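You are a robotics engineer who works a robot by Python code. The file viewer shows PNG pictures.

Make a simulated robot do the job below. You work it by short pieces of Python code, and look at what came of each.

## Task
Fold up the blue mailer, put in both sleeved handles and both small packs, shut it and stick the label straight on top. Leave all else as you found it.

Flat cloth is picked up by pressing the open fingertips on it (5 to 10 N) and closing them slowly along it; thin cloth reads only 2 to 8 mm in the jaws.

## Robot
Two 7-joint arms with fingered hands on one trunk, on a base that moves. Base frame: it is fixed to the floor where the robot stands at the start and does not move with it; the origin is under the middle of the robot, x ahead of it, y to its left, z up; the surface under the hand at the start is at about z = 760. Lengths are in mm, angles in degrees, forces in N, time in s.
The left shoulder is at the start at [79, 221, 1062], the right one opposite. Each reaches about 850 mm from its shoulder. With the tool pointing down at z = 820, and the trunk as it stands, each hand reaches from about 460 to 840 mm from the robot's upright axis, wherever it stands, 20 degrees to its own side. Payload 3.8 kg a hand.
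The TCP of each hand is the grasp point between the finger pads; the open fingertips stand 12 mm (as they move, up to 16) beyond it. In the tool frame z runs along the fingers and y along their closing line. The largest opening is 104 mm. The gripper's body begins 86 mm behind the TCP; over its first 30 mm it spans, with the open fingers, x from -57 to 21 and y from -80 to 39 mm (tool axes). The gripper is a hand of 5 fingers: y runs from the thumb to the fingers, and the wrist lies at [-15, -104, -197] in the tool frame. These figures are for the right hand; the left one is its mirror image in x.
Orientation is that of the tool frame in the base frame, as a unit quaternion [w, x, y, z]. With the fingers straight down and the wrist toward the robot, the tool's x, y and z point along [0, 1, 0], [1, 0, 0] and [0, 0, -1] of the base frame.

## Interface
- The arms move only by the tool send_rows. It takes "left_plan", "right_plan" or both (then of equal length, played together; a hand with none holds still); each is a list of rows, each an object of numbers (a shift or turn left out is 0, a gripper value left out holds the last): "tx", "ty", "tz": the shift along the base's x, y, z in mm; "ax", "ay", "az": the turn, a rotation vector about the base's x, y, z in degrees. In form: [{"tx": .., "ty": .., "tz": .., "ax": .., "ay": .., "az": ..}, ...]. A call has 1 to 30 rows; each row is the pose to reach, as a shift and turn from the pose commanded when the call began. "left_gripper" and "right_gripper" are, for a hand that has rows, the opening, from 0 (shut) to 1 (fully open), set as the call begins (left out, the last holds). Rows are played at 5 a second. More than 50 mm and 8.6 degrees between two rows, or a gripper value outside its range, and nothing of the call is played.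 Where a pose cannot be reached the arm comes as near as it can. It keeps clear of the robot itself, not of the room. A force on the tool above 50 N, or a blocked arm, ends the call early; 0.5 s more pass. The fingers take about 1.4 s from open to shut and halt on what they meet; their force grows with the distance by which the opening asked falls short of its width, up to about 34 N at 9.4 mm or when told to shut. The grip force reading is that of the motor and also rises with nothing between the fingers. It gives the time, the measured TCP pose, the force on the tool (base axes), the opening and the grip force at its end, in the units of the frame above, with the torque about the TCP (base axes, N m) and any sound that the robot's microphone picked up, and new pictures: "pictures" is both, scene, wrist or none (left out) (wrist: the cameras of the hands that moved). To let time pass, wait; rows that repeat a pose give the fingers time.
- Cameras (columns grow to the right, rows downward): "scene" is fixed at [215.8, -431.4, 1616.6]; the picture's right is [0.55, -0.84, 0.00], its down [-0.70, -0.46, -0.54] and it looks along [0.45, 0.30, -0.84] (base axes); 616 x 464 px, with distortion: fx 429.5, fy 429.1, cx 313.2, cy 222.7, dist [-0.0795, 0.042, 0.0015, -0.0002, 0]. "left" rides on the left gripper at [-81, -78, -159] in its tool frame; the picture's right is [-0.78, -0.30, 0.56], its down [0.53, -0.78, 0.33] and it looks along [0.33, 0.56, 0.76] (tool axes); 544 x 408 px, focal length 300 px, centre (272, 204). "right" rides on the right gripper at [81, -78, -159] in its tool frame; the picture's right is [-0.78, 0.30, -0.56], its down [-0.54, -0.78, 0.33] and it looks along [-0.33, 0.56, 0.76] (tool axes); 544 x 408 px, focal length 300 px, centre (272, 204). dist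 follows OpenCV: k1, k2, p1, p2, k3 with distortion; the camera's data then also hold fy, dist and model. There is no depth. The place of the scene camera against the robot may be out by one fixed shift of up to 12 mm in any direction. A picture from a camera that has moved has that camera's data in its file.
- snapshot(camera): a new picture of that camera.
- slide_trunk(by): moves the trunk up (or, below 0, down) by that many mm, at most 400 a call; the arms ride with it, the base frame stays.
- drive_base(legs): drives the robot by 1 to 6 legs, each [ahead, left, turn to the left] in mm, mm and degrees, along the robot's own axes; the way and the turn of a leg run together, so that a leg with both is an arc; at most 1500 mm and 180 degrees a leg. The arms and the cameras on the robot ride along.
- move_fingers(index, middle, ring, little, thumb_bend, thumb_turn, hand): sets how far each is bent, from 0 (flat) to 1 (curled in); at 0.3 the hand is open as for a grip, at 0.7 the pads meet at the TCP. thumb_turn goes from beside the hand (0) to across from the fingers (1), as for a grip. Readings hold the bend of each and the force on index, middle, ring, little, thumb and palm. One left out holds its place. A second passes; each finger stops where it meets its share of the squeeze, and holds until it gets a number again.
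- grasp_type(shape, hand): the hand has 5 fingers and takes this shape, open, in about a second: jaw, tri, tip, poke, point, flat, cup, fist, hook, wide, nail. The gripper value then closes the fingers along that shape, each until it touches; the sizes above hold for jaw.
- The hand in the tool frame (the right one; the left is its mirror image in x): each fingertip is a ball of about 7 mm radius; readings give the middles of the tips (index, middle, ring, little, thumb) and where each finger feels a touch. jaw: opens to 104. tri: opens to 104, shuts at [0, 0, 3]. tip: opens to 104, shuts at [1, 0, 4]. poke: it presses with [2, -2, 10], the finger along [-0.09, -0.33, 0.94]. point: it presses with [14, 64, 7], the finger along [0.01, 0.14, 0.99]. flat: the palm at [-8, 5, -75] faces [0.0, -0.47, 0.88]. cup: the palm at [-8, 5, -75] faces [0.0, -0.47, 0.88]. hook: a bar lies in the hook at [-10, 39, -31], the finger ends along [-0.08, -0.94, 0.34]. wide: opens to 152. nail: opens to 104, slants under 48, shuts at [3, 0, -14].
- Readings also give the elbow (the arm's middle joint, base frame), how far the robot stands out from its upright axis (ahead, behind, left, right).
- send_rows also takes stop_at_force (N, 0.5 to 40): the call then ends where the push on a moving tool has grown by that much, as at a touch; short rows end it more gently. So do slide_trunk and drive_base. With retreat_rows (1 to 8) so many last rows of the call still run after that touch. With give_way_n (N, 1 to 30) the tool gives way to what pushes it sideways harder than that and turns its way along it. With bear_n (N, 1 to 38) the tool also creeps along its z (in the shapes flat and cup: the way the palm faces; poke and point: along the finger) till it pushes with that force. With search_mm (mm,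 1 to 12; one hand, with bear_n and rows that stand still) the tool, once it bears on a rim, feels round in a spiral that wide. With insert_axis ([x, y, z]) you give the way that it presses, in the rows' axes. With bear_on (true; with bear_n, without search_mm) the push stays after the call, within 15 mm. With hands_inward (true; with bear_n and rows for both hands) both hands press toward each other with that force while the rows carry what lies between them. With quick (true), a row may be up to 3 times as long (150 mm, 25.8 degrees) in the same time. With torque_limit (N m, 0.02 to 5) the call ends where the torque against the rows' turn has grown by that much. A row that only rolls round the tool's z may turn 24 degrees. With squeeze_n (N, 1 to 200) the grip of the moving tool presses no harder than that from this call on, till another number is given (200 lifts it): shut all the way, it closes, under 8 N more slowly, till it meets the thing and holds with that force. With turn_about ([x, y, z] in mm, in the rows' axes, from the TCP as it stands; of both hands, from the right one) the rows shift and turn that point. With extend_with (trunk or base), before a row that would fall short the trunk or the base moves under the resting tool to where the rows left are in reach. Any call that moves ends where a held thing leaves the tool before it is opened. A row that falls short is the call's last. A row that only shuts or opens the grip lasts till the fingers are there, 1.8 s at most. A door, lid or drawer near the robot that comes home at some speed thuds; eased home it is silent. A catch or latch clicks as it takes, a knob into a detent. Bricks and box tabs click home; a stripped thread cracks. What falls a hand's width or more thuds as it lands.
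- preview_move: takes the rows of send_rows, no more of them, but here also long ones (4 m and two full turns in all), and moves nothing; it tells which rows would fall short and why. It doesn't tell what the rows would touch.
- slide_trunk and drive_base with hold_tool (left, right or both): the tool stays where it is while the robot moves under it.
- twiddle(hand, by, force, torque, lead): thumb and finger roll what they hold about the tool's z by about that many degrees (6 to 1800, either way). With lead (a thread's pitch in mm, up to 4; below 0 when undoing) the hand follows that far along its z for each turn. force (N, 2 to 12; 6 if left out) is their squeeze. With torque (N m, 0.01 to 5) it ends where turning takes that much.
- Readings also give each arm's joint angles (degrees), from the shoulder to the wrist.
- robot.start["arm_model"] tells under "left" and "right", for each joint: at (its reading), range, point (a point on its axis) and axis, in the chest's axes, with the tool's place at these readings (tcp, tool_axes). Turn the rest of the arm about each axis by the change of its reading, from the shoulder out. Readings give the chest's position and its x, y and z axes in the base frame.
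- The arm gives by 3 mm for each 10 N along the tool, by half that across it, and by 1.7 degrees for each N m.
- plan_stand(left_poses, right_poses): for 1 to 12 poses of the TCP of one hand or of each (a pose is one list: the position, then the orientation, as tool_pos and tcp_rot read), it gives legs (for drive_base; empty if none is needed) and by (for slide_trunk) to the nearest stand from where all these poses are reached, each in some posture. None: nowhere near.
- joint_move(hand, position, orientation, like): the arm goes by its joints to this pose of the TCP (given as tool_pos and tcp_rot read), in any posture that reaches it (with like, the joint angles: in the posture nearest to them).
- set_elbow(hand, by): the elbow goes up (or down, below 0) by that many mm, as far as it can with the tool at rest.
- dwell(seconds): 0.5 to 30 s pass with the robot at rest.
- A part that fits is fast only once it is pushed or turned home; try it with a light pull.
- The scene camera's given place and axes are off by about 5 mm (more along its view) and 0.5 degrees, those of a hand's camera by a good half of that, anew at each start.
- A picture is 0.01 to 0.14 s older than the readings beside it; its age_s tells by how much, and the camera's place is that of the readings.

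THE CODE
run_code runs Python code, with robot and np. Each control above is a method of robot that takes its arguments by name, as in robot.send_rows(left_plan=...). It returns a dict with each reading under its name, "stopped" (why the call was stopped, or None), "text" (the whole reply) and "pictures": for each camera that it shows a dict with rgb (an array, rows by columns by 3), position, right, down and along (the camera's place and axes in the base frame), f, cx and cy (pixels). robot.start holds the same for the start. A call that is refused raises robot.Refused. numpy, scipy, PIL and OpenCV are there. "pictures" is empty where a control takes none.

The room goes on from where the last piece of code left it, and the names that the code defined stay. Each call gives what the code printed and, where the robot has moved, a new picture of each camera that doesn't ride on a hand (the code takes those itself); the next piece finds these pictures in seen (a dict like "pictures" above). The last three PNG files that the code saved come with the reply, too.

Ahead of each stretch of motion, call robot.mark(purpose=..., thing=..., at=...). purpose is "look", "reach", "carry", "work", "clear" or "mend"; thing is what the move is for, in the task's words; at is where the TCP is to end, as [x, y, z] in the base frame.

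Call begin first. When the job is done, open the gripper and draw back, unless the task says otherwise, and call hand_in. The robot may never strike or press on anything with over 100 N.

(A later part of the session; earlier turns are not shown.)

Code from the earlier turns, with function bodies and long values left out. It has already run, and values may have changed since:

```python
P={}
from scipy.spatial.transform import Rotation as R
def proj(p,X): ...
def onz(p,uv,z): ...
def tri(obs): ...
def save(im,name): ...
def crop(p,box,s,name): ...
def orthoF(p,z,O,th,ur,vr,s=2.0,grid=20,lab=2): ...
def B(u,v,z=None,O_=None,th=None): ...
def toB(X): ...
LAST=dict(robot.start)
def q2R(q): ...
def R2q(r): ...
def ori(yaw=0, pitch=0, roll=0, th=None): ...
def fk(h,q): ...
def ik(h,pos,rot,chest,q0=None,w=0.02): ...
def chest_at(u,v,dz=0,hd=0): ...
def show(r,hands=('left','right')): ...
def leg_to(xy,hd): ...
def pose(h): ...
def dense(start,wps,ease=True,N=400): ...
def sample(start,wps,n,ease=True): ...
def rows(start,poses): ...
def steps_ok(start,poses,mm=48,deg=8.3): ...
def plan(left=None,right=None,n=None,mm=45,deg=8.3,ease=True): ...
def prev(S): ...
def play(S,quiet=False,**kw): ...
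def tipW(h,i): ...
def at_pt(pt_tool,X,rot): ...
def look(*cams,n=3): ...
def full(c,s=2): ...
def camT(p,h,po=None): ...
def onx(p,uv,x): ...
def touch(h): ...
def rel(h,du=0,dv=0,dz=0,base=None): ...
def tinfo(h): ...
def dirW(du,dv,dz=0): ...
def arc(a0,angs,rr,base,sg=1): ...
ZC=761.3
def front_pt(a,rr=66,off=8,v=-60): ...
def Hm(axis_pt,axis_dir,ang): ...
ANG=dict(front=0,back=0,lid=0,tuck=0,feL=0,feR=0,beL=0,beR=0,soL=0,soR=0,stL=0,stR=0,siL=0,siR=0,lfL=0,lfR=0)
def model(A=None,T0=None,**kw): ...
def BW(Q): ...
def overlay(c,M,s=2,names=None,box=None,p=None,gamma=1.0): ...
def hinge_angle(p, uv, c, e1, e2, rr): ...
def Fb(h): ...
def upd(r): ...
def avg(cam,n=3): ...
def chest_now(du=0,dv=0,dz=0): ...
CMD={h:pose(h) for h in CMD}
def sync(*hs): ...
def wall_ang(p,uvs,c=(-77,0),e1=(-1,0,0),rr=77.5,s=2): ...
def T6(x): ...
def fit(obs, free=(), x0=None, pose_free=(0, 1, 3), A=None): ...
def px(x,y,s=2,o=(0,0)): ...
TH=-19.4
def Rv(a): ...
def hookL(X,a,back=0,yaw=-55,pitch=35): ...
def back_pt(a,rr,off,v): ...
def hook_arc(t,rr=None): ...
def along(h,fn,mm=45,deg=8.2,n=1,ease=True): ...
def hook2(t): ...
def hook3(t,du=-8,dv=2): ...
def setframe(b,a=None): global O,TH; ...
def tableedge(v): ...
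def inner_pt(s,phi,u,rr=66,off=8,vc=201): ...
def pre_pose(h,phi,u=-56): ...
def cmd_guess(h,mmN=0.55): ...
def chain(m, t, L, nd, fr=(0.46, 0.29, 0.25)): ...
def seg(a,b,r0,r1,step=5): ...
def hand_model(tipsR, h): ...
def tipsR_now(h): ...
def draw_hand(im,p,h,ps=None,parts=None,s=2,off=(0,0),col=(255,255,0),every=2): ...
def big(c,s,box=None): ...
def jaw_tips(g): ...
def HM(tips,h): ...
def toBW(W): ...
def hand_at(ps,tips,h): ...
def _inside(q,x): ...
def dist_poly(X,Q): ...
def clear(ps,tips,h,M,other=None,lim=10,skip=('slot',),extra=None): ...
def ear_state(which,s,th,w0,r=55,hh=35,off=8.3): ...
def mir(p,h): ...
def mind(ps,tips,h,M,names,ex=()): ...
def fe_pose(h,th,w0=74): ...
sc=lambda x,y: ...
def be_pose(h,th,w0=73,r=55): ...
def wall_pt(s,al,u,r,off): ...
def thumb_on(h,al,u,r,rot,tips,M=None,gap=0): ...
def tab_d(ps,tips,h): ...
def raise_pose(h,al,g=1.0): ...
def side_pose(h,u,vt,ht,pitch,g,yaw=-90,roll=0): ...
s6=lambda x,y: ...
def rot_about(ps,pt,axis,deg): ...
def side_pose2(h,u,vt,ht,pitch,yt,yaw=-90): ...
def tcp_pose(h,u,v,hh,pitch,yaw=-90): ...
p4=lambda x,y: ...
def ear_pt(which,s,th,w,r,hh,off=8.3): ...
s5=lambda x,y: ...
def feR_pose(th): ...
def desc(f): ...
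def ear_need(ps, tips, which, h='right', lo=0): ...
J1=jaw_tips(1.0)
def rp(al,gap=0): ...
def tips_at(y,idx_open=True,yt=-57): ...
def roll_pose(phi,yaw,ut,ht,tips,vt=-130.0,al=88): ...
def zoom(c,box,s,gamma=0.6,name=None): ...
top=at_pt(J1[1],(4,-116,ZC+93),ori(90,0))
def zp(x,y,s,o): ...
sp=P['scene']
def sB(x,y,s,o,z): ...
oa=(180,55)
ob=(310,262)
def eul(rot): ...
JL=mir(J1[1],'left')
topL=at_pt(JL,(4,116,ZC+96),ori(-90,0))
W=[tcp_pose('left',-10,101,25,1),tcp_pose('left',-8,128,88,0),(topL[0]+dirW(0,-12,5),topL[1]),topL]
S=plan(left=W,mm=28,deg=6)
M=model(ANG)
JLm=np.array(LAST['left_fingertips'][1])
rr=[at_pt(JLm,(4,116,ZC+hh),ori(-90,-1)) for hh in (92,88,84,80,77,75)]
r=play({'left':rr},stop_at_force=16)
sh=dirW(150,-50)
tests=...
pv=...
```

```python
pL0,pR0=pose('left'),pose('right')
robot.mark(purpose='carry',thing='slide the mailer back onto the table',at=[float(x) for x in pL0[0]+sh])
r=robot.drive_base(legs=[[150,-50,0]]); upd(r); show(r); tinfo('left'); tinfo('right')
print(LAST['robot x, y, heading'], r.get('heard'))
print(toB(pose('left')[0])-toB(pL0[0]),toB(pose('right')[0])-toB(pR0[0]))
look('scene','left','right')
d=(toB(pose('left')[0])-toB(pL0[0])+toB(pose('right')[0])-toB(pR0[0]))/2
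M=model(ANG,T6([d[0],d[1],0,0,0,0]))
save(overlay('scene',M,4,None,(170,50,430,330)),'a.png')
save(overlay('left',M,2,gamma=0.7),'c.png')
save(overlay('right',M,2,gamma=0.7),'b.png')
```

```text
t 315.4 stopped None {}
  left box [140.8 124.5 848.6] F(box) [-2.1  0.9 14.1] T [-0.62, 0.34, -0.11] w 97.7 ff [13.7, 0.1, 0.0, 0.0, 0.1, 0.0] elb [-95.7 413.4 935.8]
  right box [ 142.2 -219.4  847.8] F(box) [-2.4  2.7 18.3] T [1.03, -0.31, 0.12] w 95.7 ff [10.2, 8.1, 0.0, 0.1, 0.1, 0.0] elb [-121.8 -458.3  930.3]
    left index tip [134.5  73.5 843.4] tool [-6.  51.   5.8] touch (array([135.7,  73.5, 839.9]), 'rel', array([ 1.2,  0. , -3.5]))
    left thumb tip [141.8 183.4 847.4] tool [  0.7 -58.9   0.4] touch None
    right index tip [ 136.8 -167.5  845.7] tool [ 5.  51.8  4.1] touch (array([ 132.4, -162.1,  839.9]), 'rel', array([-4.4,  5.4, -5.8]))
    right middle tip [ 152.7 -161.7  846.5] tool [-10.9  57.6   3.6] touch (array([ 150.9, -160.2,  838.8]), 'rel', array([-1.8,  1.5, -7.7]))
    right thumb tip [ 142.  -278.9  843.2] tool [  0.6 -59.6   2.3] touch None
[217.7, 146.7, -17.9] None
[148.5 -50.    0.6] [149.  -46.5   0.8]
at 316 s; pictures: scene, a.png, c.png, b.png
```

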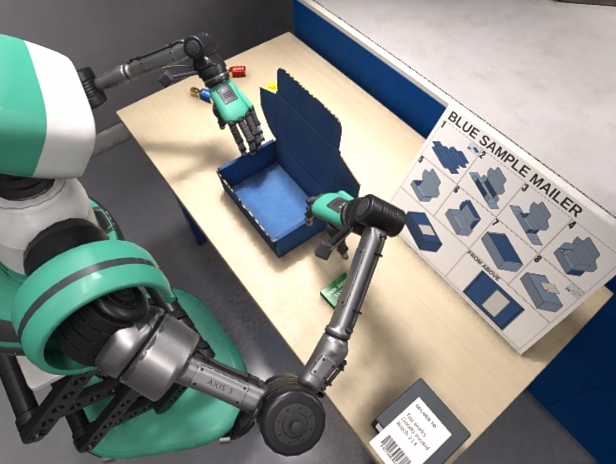

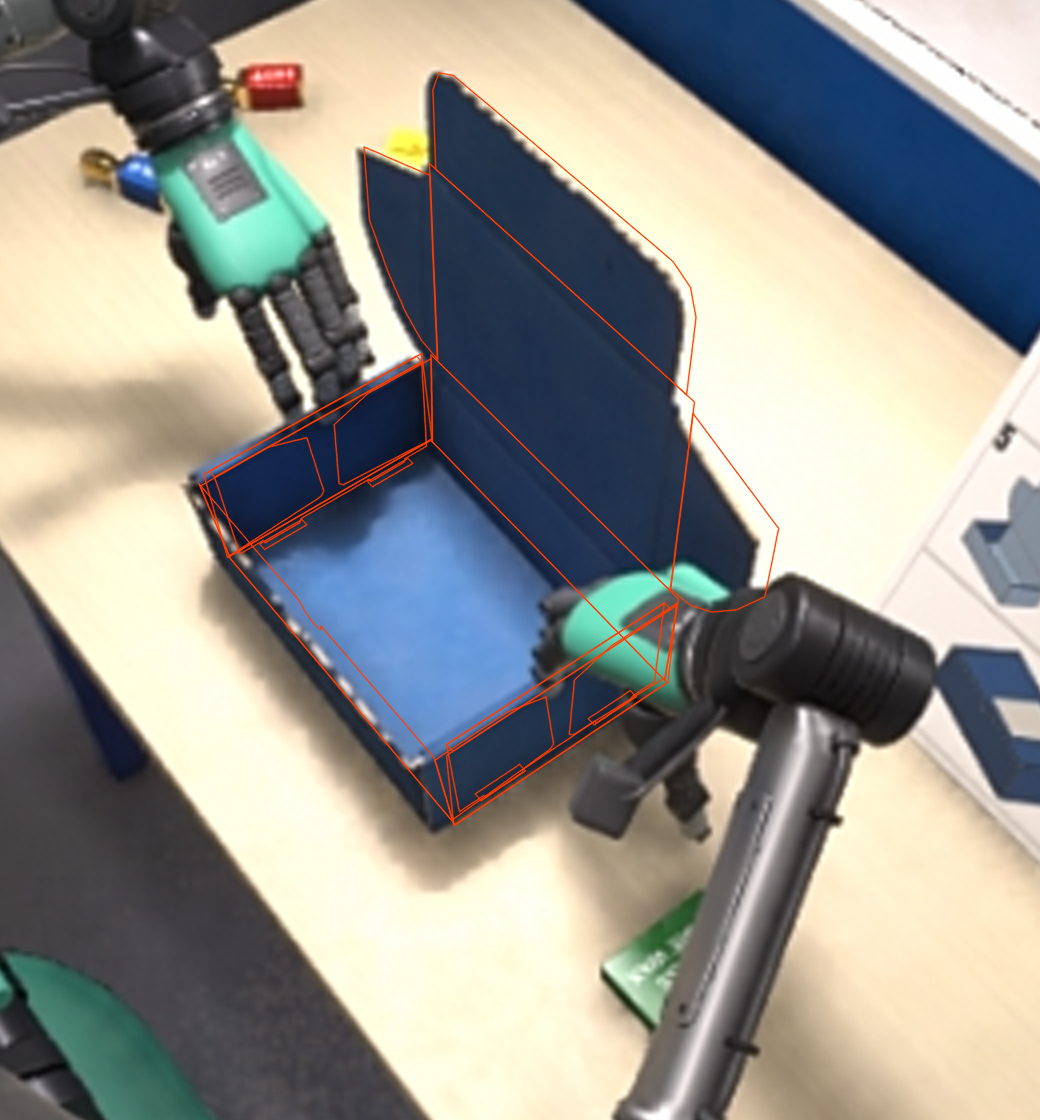

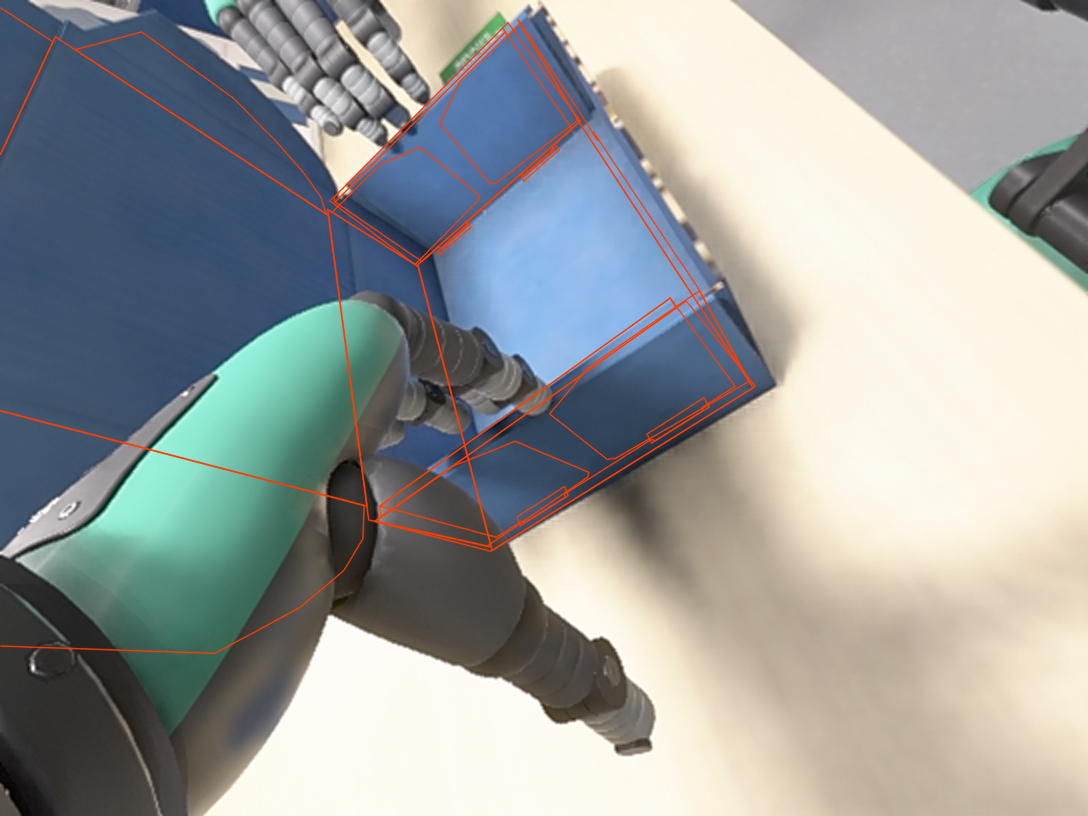

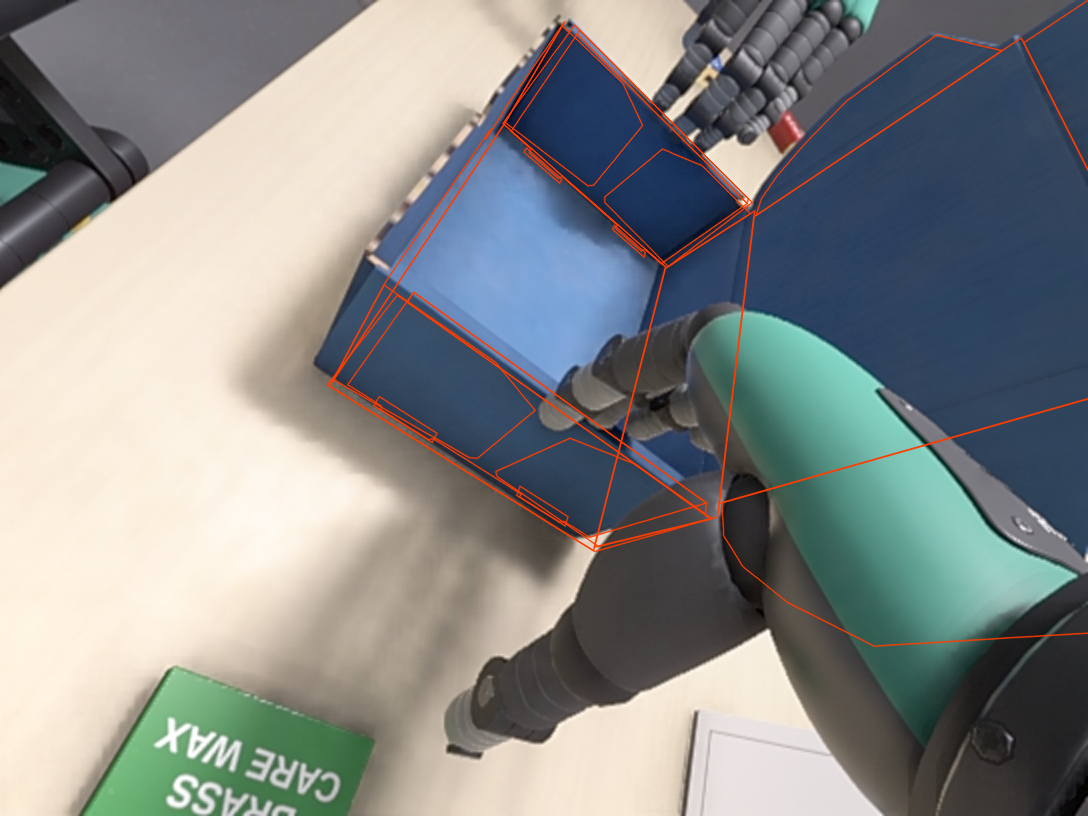

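```python
from scipy.optimize import least_squares
M0=model(ANG)
for n in ('base','front','lfL','lfR','tuck','lid'): print(n,np.round(M0[n],1).tolist())
def fit2(obs,free=('front','back','lid'),x0=(0,0,0)):
    def f(x):
        A=dict(ANG); A.update(dict(zip(free,x[3:])))
        Mx=model(A,T6([x[0],x[1],0,x[2],0,0])); out=[]
        for cam,n,i,uv,*off in obs:
            X=np.array(Mx[n][i],float)+(np.array(off[0]) if off else 0)
            out+=list(np.ravel(proj(P[cam],B(*X)))[:2]-np.array(uv))
        out+=[0.3*(x[3+k]-ANG[n]) for k,n in enumerate(free)]
        return np.array(out)
    s=least_squares(f,np.r_[x0,[ANG[n] for n in free]])
    print('fit',np.round(s.x,1),'res',np.round(s.fun[:2*len(obs)].reshape(-1,2),1).tolist())
    return s.x
S4=lambda x,y: zp(x,y,4,(170,50)); H2=lambda x,y: zp(x,y,2,(0,0))
obs=[('scene','base',0,S4(430,832),(-1,-1.4,-0.6)),('scene','front',1,S4(412,766)),('scene','front',7,S4(188,485)),
 ('left','base',3,H2(776,384),(-1,1.4,-0.6)),('left','front',7,H2(722,285)),('left','front',1,H2(537,5)),('left','base',1,H2(435,254),(-1.4,8,1.4)),
 ('right','base',0,H2(314,364),(-1,-1.4,-0.6)),('right','front',1,H2(368,257)),('right','front',7,H2(560,18)),('right','base',2,H2(659,262),(-1.4,-8,1.4))]
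x=fit2(obs,('front',),(140,-48,0))
```

```text
base [[-77.0, -120.0, 761.3], [77.0, -120.0, 761.3], [77.0, 120.0, 761.3], [-77.0, 120.0, 761.3]]
front [[-77.0, -118.0, 761.3], [-83.5, -118.0, 838.5], [-83.5, -11.0, 838.5], [-82.8, -8.0, 831.1], [-82.6, 0.0, 827.6], [-82.8, 8.0, 831.1], [-83.5, 11.0, 838.5], [-83.5, 118.0, 838.5], [-77.0, 118.0, 761.3]]
lfL [[82.5, 111.0, 840.1], [82.6, 128.0, 843.1], [83.1, 144.0, 854.1], [84.0, 161.0, 874.1], [85.2, 178.0, 903.0], [87.6, 178.0, 957.0], [88.6, 111.0, 980.0]]
lfR [[82.5, -111.0, 840.1], [82.6, -128.0, 843.1], [83.1, -144.0, 854.1], [84.0, -161.0, 874.1], [85.2, -178.0, 903.0], [87.6, -178.0, 957.0], [88.6, -111.0, 980.0]]
tuck [[88.9, -105.0, 988.0], [91.2, -105.0, 1038.9], [91.8, -99.0, 1052.9], [92.0, -86.0, 1058.9], [92.0, 86.0, 1058.9], [91.8, 99.0, 1052.9], [91.2, 105.0, 1038.9], [88.9, 105.0, 988.0]]
lid [[82.4, -111.0, 838.6], [88.9, -111.0, 988.0], [88.9, 111.0, 988.0], [82.4, 111.0, 838.6]]
fit [139.7 -45.   -1.   86.1] res [[0.9, -0.0], [0.2, -1.3], [-0.6, -0.6], [-0.2, 1.6], [-2.6, -0.5], [-2.3, 1.7], [-2.8, 3.3], [-3.7, 0.3], [-0.9, -2.0], [-0.9, -4.0], [-1.1, 0.5]]
at 316 s; pictures: none, as the robot has not moved
```

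```python
IT={'yellow':B(378,292,774),'hot':B(329,415,778),'cold':B(200,378,778),'green':B(112,-313,778)}
THold=TH
setframe(np.array([139.7,-45,0,-1.0,0,0])); ANG['front']=86
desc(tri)
for a,b in (((176,667),(145,412)),((374,741),(488,140))):
    X=tri([(P['right'],H2(*a)),(sp,zp(*b,14,ob))])
    print(X if not isinstance(X,tuple) else (toB(X[0]),X[1:]), toB(X) if not isinstance(X,tuple) else '')
for z in (775,780,785): print(z,[toB(onz(P['right'],H2(*a),z)) for a in ((176,667),(374,741),(82,815),(353,815))],[toB(onz(sp,zp(x_,y_,14,ob),z)) for x_,y_ in ((145,412),(488,140),(686,348),(343,626))])
for k,v in IT.items(): print(k,toB(v))
print('robot',toB(np.array([217.7,146.7,0])),tableedge(0))
look('scene',n=6)
zoom('scene',(180,55,300,115),12,0.9,'a.png')
```

```text
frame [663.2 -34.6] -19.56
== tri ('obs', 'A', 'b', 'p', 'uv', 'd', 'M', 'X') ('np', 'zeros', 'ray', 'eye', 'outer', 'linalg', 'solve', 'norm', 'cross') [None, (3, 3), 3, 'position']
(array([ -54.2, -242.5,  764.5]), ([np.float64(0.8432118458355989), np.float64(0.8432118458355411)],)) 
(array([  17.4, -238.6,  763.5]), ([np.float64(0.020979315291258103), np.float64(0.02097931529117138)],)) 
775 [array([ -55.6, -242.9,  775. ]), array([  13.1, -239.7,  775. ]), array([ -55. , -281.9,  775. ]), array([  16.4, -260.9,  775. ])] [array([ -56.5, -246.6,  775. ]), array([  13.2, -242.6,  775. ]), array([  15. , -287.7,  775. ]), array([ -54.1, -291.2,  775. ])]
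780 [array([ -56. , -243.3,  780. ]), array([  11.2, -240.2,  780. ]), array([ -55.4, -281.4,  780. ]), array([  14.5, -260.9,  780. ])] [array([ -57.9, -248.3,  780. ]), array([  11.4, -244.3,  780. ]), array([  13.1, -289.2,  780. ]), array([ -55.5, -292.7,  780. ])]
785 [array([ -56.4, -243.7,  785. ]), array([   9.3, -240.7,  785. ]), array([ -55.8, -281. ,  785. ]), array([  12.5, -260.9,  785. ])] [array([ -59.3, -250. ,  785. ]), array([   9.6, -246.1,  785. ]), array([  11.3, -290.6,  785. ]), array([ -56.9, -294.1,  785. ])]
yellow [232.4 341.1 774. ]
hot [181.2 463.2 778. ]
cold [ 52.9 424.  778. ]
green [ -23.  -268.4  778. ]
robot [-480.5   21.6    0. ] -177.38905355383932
at 318 s; pictures: a.png
```

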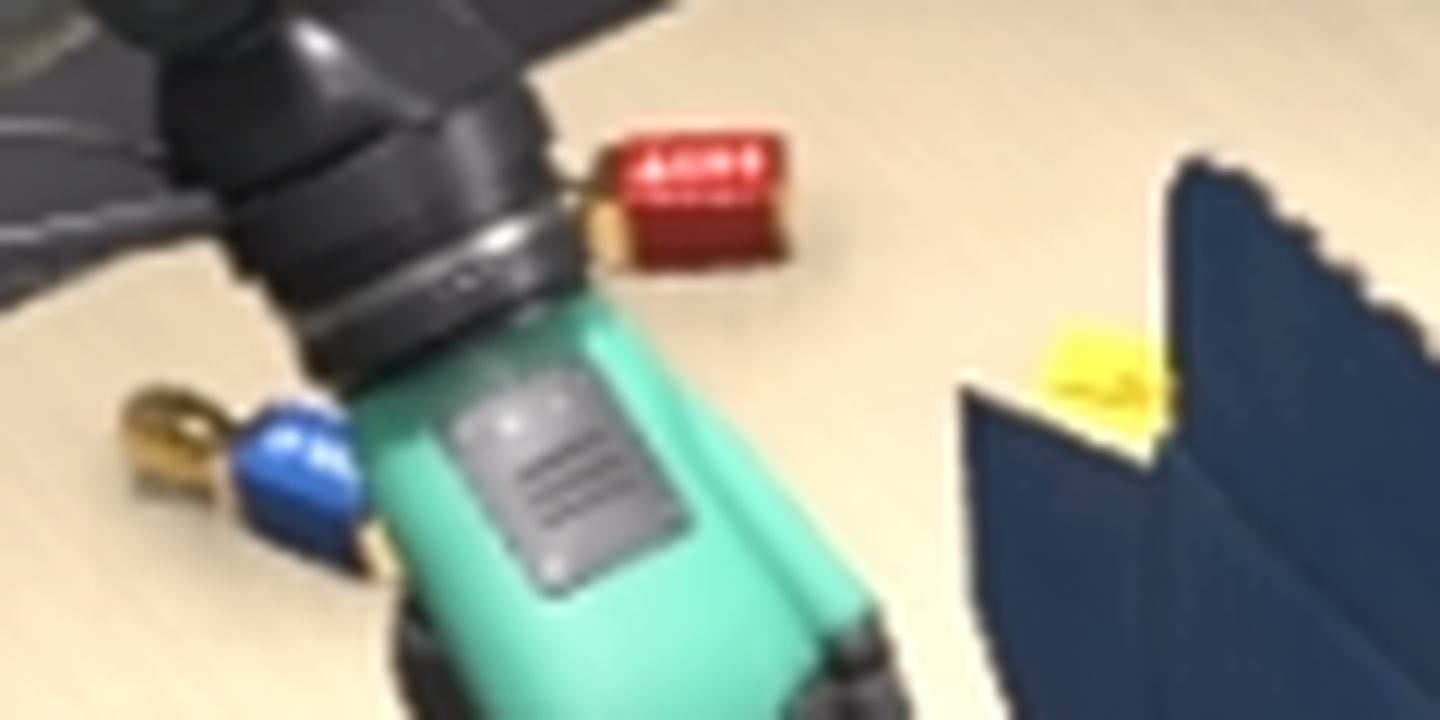

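```python
def ride(ps,a,b):
    Rz=R.from_euler('z',b[2]-a[2],degrees=True)
    return (Rz.apply(ps[0]-np.array([a[0],a[1],0]))+np.array([b[0],b[1],0]),Rz*ps[1])
a_,b_=(95.5,240.6,-18.0),(217.7,146.7,-17.9)
cl=ride(rr[-1],a_,b_); cr=ride((np.r_[top[0][:2],837.3],top[1]),a_,b_)
print(toB(cl[0]),toB(pose('left')[0]),toB(cr[0]),toB(pose('right')[0]))
CMD['left']=cl; CMD['right']=cr
def Tz(u,v,z,yaw,pit=0,roll=0): return (B(u,v,z),ori(yaw,pit,roll))
WL=[Tz(2,182,866,-88,0),Tz(8,235,882,-72,0),Tz(70,305,880,-32,3),Tz(170,338,850,14,4),Tz(232,341,822,34,3)]
WR=[Tz(4,-180,864,90),Tz(-8,-235,862,91),Tz(-24,-264,825,92.5),Tz(-26,-266,774.5,92.5)]
S=plan(left=WL,right=WR,mm=40,deg=8.2)
M=model(ANG); print(len(S['left']))
for a,b in zip(S['left'],S['right']): print(toB(a[0]),clear(a,J1,'left',M,lim=20),'|',toB(b[0]),clear(b,jaw_tips(0.8),'right',M,lim=20))
prev(S)
```

```text
[ -5.  170.4 841.4] [ -1.9 169.5 848.6] [   2.5 -179.3  837.3] [   5.5 -174.4  847.8]
20
[  1.1 179.4 863.1] beL:ring 20 soL:middle 11 stL:middle 11 siL:middle 12 | [   3.2 -179.3  844.9] feR:index 13 beR:ring 7 soR:middle 0 stR:middle 0 siR:middle 5
[  3.8 193.  872.1]  | [   3.7 -179.4  853.6] feR:index 20 beR:ring 14 soR:middle 5 stR:middle 5 siR:middle 10
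[  5.4 211.9 878.5] lfL:little 18 | [   3.9 -179.7  861.2] soR:middle 12 stR:middle 12 siR:middle 15
[  7.3 231.4 881.9] lfL:little 13 | [   4.  -180.1  864. ] soR:middle 15 stR:middle 15 siR:middle 18
[ 11.8 246.6 882. ]  | [   3.3 -184.2  863.9] soR:middle 17 stR:middle 17
[ 19.9 261.4 881.8]  | [   1.6 -193.5  863.7] 
[ 31.3 275.4 881.5]  | [  -0.9 -206.4  863.4] 
[ 45.1 288.  881.1]  | [  -4.  -220.6  862.9] 
[ 60.  298.9 880.5]  | [  -7.2 -232.7  862.2] 
[ 74.6 307.6 879.7]  | [ -10.7 -241.5  859.7] 
[ 89.7 315.4 877.2]  | [ -15.2 -250.2  852.4] 
[105.5 322.4 873. ]  | [ -19.7 -257.7  842.3] 
[121.8 328.3 867.6]  | [ -22.9 -262.6  831.6] 
[138.5 332.9 861.6]  | [ -24.2 -264.2  822.1] 
[155.2 336.2 855.4]  | [ -24.9 -264.9  813.1] 
[171.6 338.1 849.4]  | [ -25.3 -265.4  804.2] 
[188.1 339.4 842.7]  | [ -25.7 -265.7  795.7] 
[204.3 340.3 835.3]  | [ -25.9 -265.9  787.8] table:middle 16
[219.1 340.8 828.2]  | [ -26.  -266.   780.7] table:middle 9
[232. 341. 822.]  | [ -26.  -266.   774.5] table:middle 3
preview 20 rows: every row is in reach
left fingertips at the last pose, as now bent (base frame): [[1048.0, 213.0, 828.0], [1054.0, 233.0, 830.0], [1050.0, 249.0, 834.0], [1042.0, 262.0, 852.0], [941.0, 193.0, 823.0]]
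right fingertips at the last pose, as now bent (base frame): [[565.0, -216.0, 785.0], [582.0, -220.0, 783.0], [598.0, -224.0, 787.0], [612.0, -232.0, 806.0], [537.0, -330.0, 780.0]]
at 320 s; pictures: scene
```

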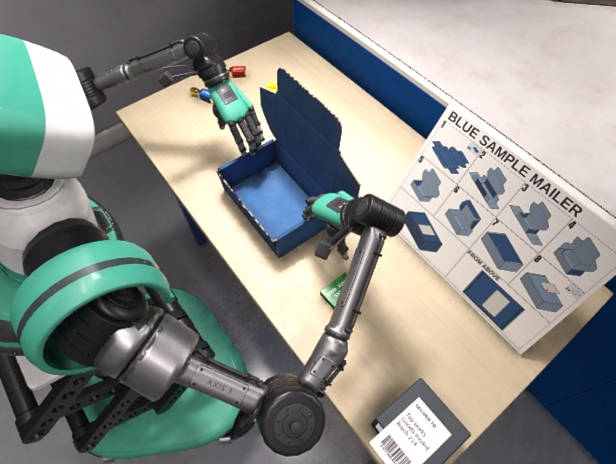

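```python
from scipy.interpolate import PchipInterpolator, CubicSpline
from scipy.spatial.transform import RotationSpline
def dense(start,W,k=4.5,N=400):
    Ps=[start]+list(W)
    d=[0]
    for a,b in zip(Ps[:-1],Ps[1:]):
        d.append(d[-1]+max(1e-3,np.hypot(np.linalg.norm(b[0]-a[0]),k*np.degrees((b[1]*a[1].inv()).magnitude()))))
    d=np.array(d); s=np.linspace(0,d[-1],N)
    X=PchipInterpolator(d,np.array([p[0] for p in Ps]))(s)
    q=np.array([p[1].as_quat() for p in Ps])
    for i in range(1,len(q)):
        if q[i]@q[i-1]<0: q[i]=-q[i]
    Q=R.from_quat(PchipInterpolator(d,q)(s))
    dd=np.r_[0,np.cumsum(np.hypot(np.linalg.norm(np.diff(X,axis=0),axis=1),k*np.degrees((Q[1:]*Q[:-1].inv()).magnitude())))]
    return X,Q,dd
def pick(D,n,e=0.3):
    X,Q,dd=D; t=np.arange(1,n+1)/n; t=(1-e)*t+e*(0.5-0.5*np.cos(np.pi*t))
    idx=[int(np.argmin(abs(dd-x*dd[-1]))) for x in t]; idx[-1]=len(dd)-1
    return [(X[i],Q[i]) for i in idx]
def flow(left=None,right=None,mm=42,deg=8.3,nmin=1,e=0.3):
    Ds={h:dense(CMD[h],w) for h,w in (('left',left),('right',right)) if w is not None}
    for n in range(nmin,80):
        S={h:pick(D,n,e) for h,D in Ds.items()}
        if all(steps_ok(CMD[h],S[h],mm,deg) for h in S): return S
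def okprev(S):
    pv=robot.preview_move(**{h+'_plan':rows(CMD[h],S[h][:30]) for h in S}); t=pv['text'].split('\n')[0]; print(len(list(S.values())[0]),'rows:',t[:260]); return 'every row' in t
WL=[Tz(1,180,870,-88,0),Tz(4,240,884,-72,0),Tz(70,308,880,-32,3),Tz(170,338,850,14,4),Tz(232,341,822,34,3)]
WR=[Tz(4,-179,866,90),Tz(-8,-232,864,91),Tz(-24,-263,828,92.5),Tz(-26,-266,775,92.5)]
S=flow(WL,WR)
for a,b in zip(S['left'],S['right']): print(toB(a[0]),clear(a,J1,'left',M,lim=14),'|',toB(b[0]),clear(b,J1,'right',M,lim=14))
if okprev(S):
    robot.mark(purpose='reach',thing='the two small packs',at=[float(x) for x in WR[-1][0]])
    r=play(S); sync('left','right'); tinfo('right')
    look('scene','left','right',n=5)
    save(overlay('left',M,2,gamma=0.9),'c.png')
    save(overlay('right',M,2,gamma=0.9),'b.png')
```

```text
[ -0.5 176.7 864.8] soL:middle 13 stL:middle 13 siL:middle 13 | [   3.1 -179.   844.4] feR:index 8 beR:ring 2 soR:middle -7 stR:middle -7 siR:middle -4
[  2.7 194.3 876.6]  | [   3.6 -178.9  851.9] beR:ring 9 soR:middle 0 stR:middle 0 siR:middle 1
[  2.  214.2 881.3]  | [   3.9 -178.9  860. ] soR:middle 8 stR:middle 8 siR:middle 9
[  2.3 232.9 883.7]  | [   3.5 -182.   865.9] 
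[  8.2 248.7 883.9]  | [   1.9 -191.   865.7] 
[ 17.5 264.  883.6]  | [  -0.1 -201.1  865.5] 
[ 28.5 277.8 883. ]  | [  -2.3 -211.4  865.1] 
[ 41.6 290.8 882.2]  | [  -4.9 -221.9  864.7] 
[ 56.7 301.7 881.1]  | [  -8.  -231.9  864. ] 
[ 73.  309.1 879.7]  | [ -12.2 -241.4  860.1] 
[ 89.6 314.7 877.1]  | [ -16.1 -249.1  853.5] 
[105.6 319.8 873. ]  | [ -19.6 -255.6  845.5] 
[122.  324.8 867.8]  | [ -22.5 -260.6  836.3] 
[137.3 329.2 862.3]  | [ -24.1 -263.2  826.4] 
[153.2 333.6 856.3]  | [ -24.8 -264.2  816.5] 
[168.9 337.7 850.4]  | [ -25.3 -265.   807.1] 
[185.8 340.6 843.6]  | [ -25.6 -265.5  798.1] 
[202.5 341.4 836.1]  | [ -25.9 -265.8  789.6] 
[218.1 341.2 828.7]  | [ -26.  -266.   781.9] table:middle 10
[232. 341. 822.]  | [ -26. -266.  775.] table:middle 3
20 rows: every row is in reach
t 327.5 stopped None {}
  left box [233.7 340.4 828.1] F(box) [ 0.3 -0.1  0.7] T [-0.01, 0.04, 0.02] w 99.1 ff [0.1, 0.0, 0.1, 0.1, 0.1, 0.0] elb [-180.8  391.3  946.4]
  right box [ -21.6 -260.7  785.8] F(box) [-0.1 -0.   0.3] T [0.03, -0.01, -0.04] w 95.9 ff [0.1, 0.1, 0.0, 0.1, 0.0, 0.0] elb [-320.  -451.6  940.4]
  >> left joints allow a turn about the tool's z of: [90.0, -60.0]
  >> right joints allow a turn about the tool's z of: [150.0, -120.0]
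    right index tip [ -30.5 -203.3  785.6] tool [ 6.1 57.7  2.4] touch None
    right thumb tip [ -19.1 -320.1  781.2] tool [  0.6 -59.6   2.3] touch None
at 328 s; pictures: scene, c.png, b.png
```

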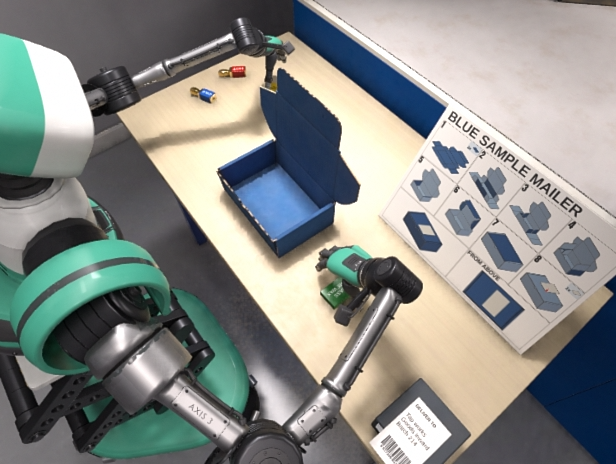

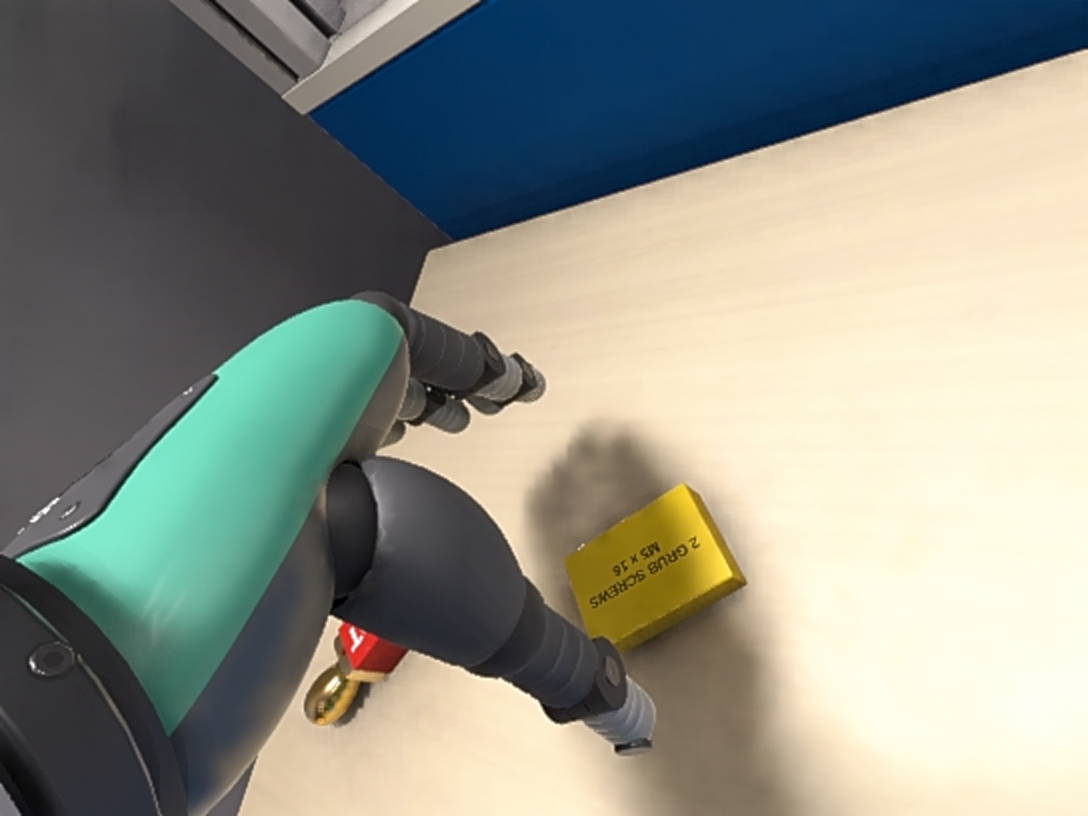

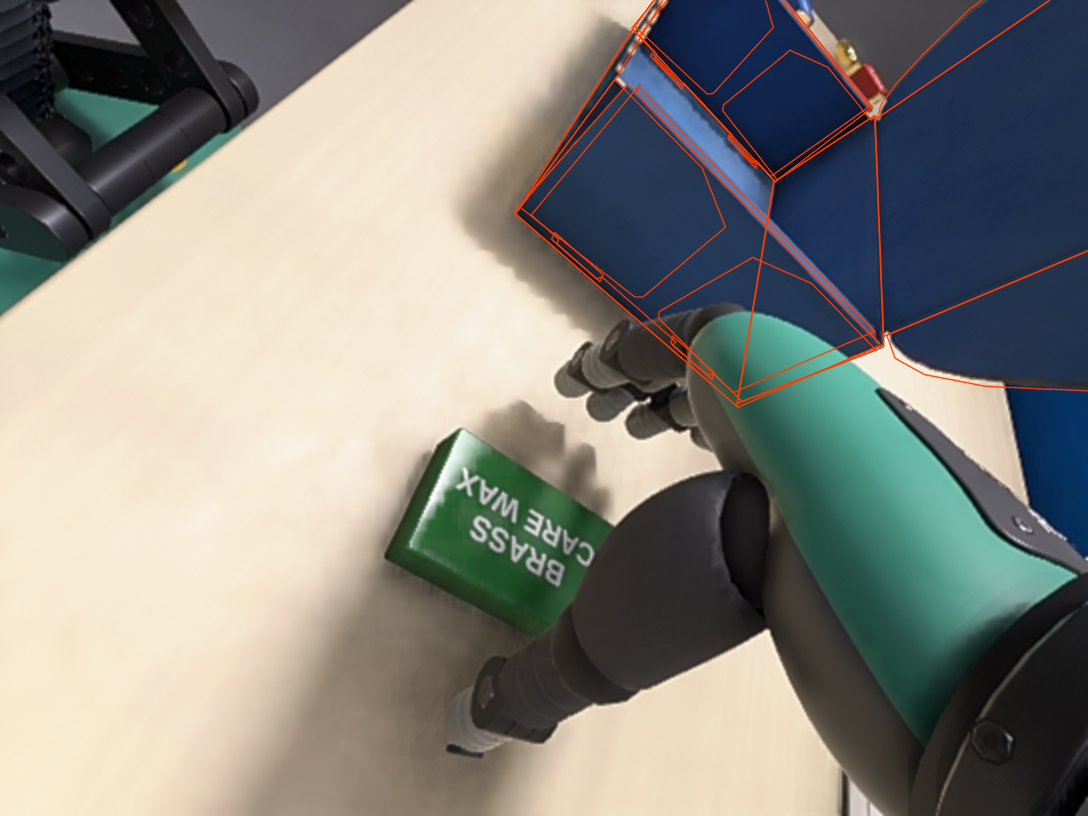

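```python
def T2(*o):
    X,res=tri(list(o)); return toB(X),np.round(res,1).ravel()[0]
PL,PR=P['left'],P['right']
print('yellow'); 
for a,b in (((685,483),(1297,372)),((565,560),(1070,320)),((733,577),(1245,475)),((747,582),(1245,518))): print(T2((PL,H2(*a)),(sp,zp(*b,12,oa))))
for z in (772,776,780): print(z,[toB(onz(PL,H2(*a),z)) for a in ((685,483),(565,560),(733,577))])
print('bottom',toB(onz(PL,H2(747,582),760.7)),toB(onz(PL,H2(622,652),760.7)))
print('green')
for a,b in (((463,429),(145,412)),((397,550),(343,626))): print(T2((PR,H2(*a)),(sp,zp(*b,14,ob))))
for z in (772,776,780): print(z,[toB(onz(PR,H2(*a),z)) for a in ((463,429),(397,550),(612,522))])
print('bottom',toB(onz(PR,H2(386,556),760.7)),toB(onz(PR,H2(535,637),760.7)))
zoom('left',(140,295,220,375),12,0.8,'a.png')
zoom('scene',(180,55,260,115),14,0.9,'b.png')
zoom('right',(385,0,455,70),12,0.8,'c.png')
```

```text
yellow
(array([260.9, 319.6, 782.4]), np.float64(0.1))
(array([226.2, 364.4, 785.5]), np.float64(1.5))
(array([230.5, 298.6, 780.3]), np.float64(0.1))
(array([231. , 299.4, 766.1]), np.float64(0.6))
772 [array([264.1, 324.7, 772. ]), array([228.5, 372.7, 772. ]), array([231.6, 301.8, 772. ])]
776 [array([262.9, 322.7, 776. ]), array([228.1, 369.8, 776. ]), array([231.1, 300.3, 776. ])]
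780 [array([261.7, 320.7, 780. ]), array([227.6, 366.8, 780. ]), array([230.5, 298.7, 780. ])]
bottom [232.2 301.  760.7] [199.2 345.5 760.7]
green
(array([ -60.2, -252.1,  791.3]), np.float64(0.8))
(array([ -67.6, -304.7,  821.4]), np.float64(0.4))
772 [array([ -54.2, -239.5,  772. ]), array([ -55. , -286.8,  772. ]), array([  14.2, -235.2,  772. ])]
776 [array([ -55.3, -242.1,  776. ]), array([ -56.1, -288.3,  776. ]), array([  11.5, -237.9,  776. ])]
780 [array([ -56.4, -244.6,  780. ]), array([ -57.1, -289.8,  780. ]), array([   8.8, -240.6,  780. ])]
bottom [ -54.2 -286.1  760.7] [   4.8 -283.9  760.7]
at 328 s; pictures: a.png, b.png, c.png
```

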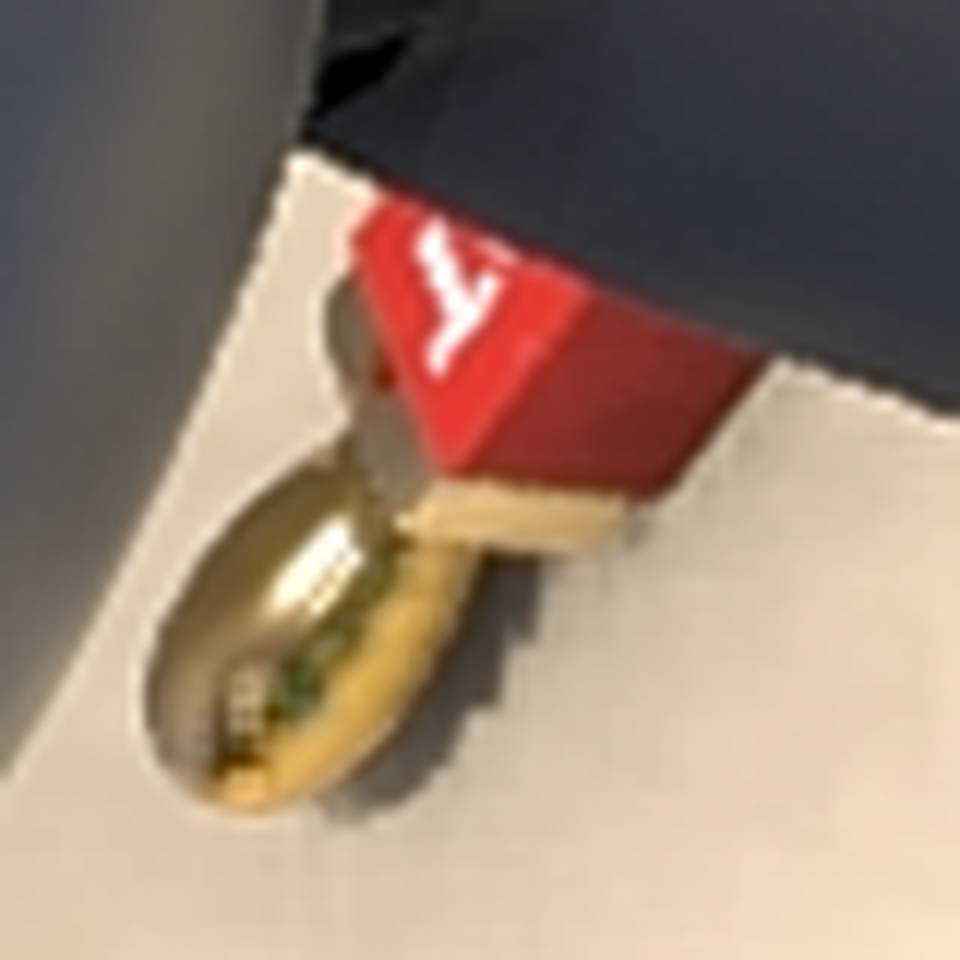

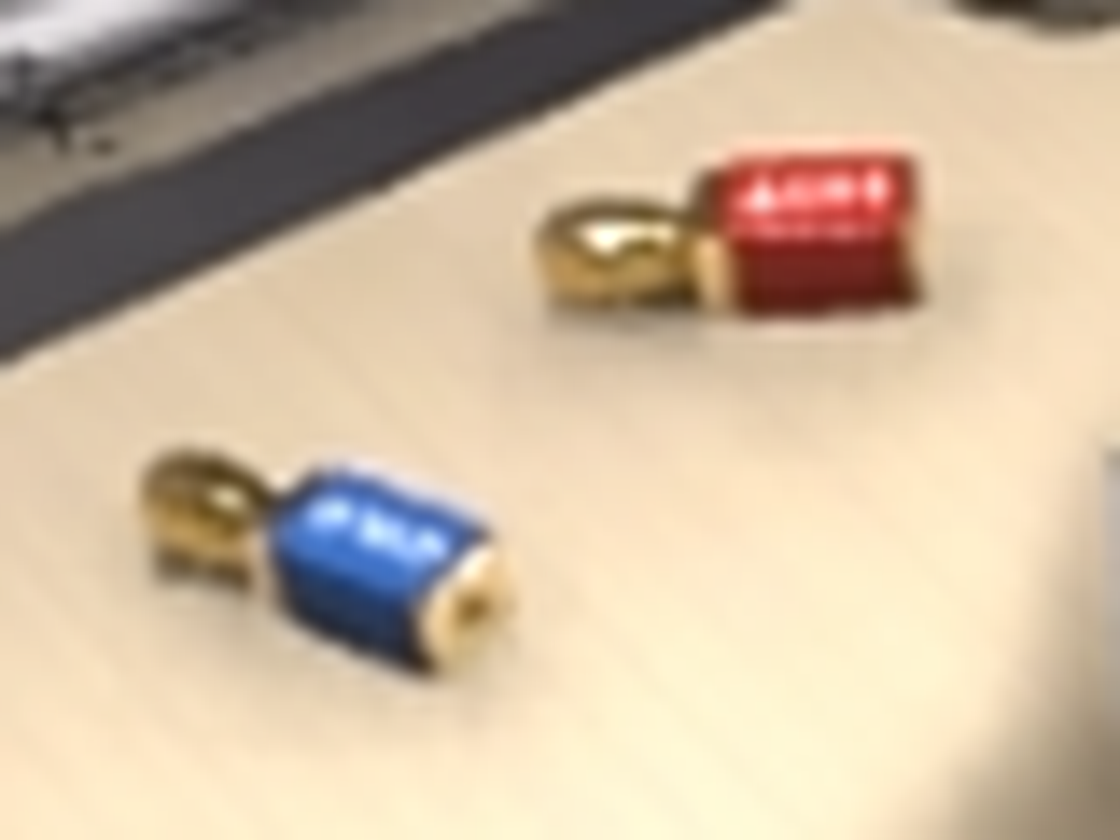

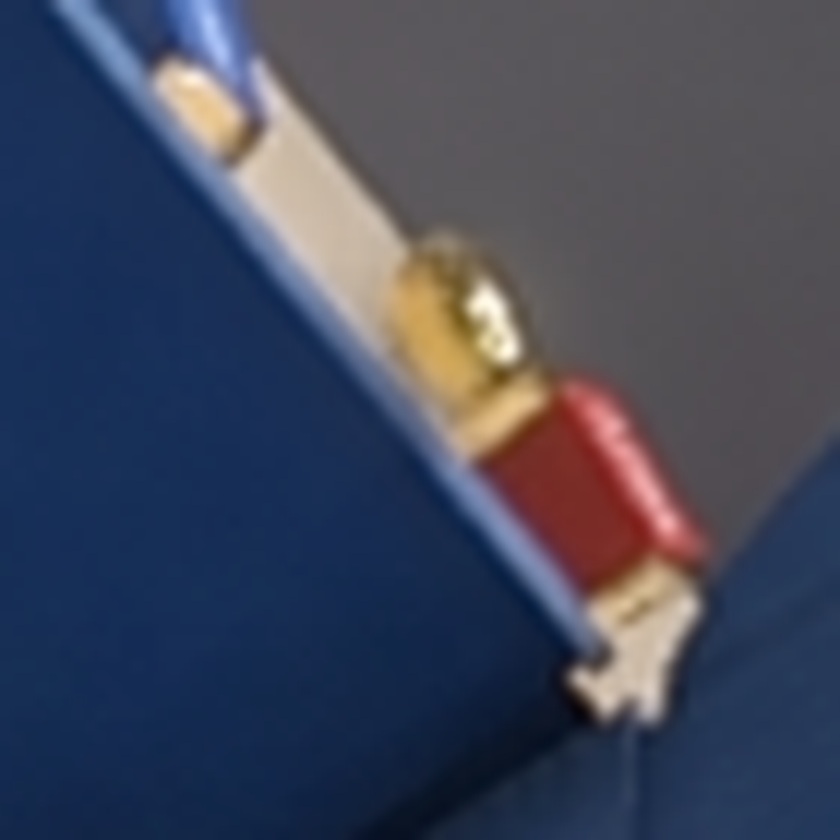

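```python
gL=Tz(232,332,774.5,36,1); gR=Tz(-25,-262,774.5,93.5,0)
S=flow([Tz(232,333,800,36,1.5),gL],[gR],mm=16)
if okprev(S):
    robot.mark(purpose='reach',thing='the two small packs',at=[float(x) for x in gL[0]])
    r=play(S,left_gripper=0.62,right_gripper=0.68)
    if not r['stopped']:
        r=play({'left':[gL],'right':[gR]},left_gripper=0,right_gripper=0,squeeze_n=10); tinfo('left'); tinfo('right')
look('left','right')
save(overlay('left',M,2),'c.png'); save(overlay('right',M,2),'b.png')
```

```text
5 rows: every row is in reach
t 331.8 stopped None {}
  left box [234.3 331.2 773.9] F(box) [ 0.4 -0.1  0.4] T [0.0, -0.01, 0.02] w 58.1 ff [0.1, 0.0, 0.0, 0.0, 0.1, 0.0] elb [-176.8  376.4  932.1]
  right box [ -26.  -262.8  773.7] F(box) [-0.3 -0.5  0.5] T [-0.02, 0.02, 0.0] w 72.7 ff [0.0, 0.1, 0.1, 0.0, 0.0, 0.1] elb [-319.2 -455.6  943.1]
  >> left joints allow a turn about the tool's z of: [90.0, -50.0]
  >> right joints allow a turn about the tool's z of: [150.0, -130.0]
t 333.7 stopped None {}
  left box [234.2 331.2 774. ] F(box) [0.  0.5 0.4] T [0.0, 0.05, -0.03] w 35.2 ff [5.3, 2.6, 1.9, 0.1, 9.7, 0.0] elb [-176.8  376.4  932.1]
  right box [ -25.8 -263.   773.7] F(box) [-0.4  0.5  0.2] T [0.0, -0.01, -0.03] w 40.2 ff [3.7, 2.0, 1.9, 0.1, 7.6, 0.0] elb [-319.2 -455.6  943.1]
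  >> left joints allow a turn about the tool's z of: [90.0, -50.0]
  >> right joints allow a turn about the tool's z of: [150.0, -130.0]
    left index tip [257.4 339.8 770.7] tool [-6.5 23.8  3.7] touch (array([253.2, 337.6, 770. ]), 'rel', array([-4.2, -2.2, -0.7]))
    left middle tip [247.1 353.5 771.3] tool [10.7 23.4  3. ] touch (array([243.3, 350.6, 771.6]), 'rel', array([-3.7, -2.9,  0.2]))
    left ring tip [235.4 366.6 774.3] tool [28.1 21.6 -0.1] touch (array([232.2, 363.5, 773.7]), 'rel', array([-3.2, -3.2, -0.6]))
    left thumb tip [213.1 314.9 770.3] tool [ -1.  -26.7   3.3] touch (array([218.1, 317.9, 770.9]), 'rel', array([5. , 3. , 0.6]))
    right index tip [ -34.  -238.6  769.3] tool [ 6.6 24.8  4.4] touch (array([ -33. , -244.4,  769.4]), 'rel', array([ 1. , -5.8,  0.1]))
    right middle tip [ -16.4 -238.1  769.4] tool [-11.   24.3   4.1] touch (array([ -15.9, -244.4,  769.4]), 'rel', array([ 0.5, -6.4, -0.1]))
    right ring tip [   1.4 -239.4  773.1] tool [-28.6  21.9   0.3] touch (array([   0.1, -243.9,  772.7]), 'rel', array([-1.2, -4.5, -0.4]))
    right thumb tip [ -24.1 -295.3  770.8] tool [  0.2 -32.4   3. ] touch (array([ -25.4, -288.7,  771.2]), 'rel', array([-1.3,  6.6,  0.4]))
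at 334 s; pictures: scene, c.png, b.png
```

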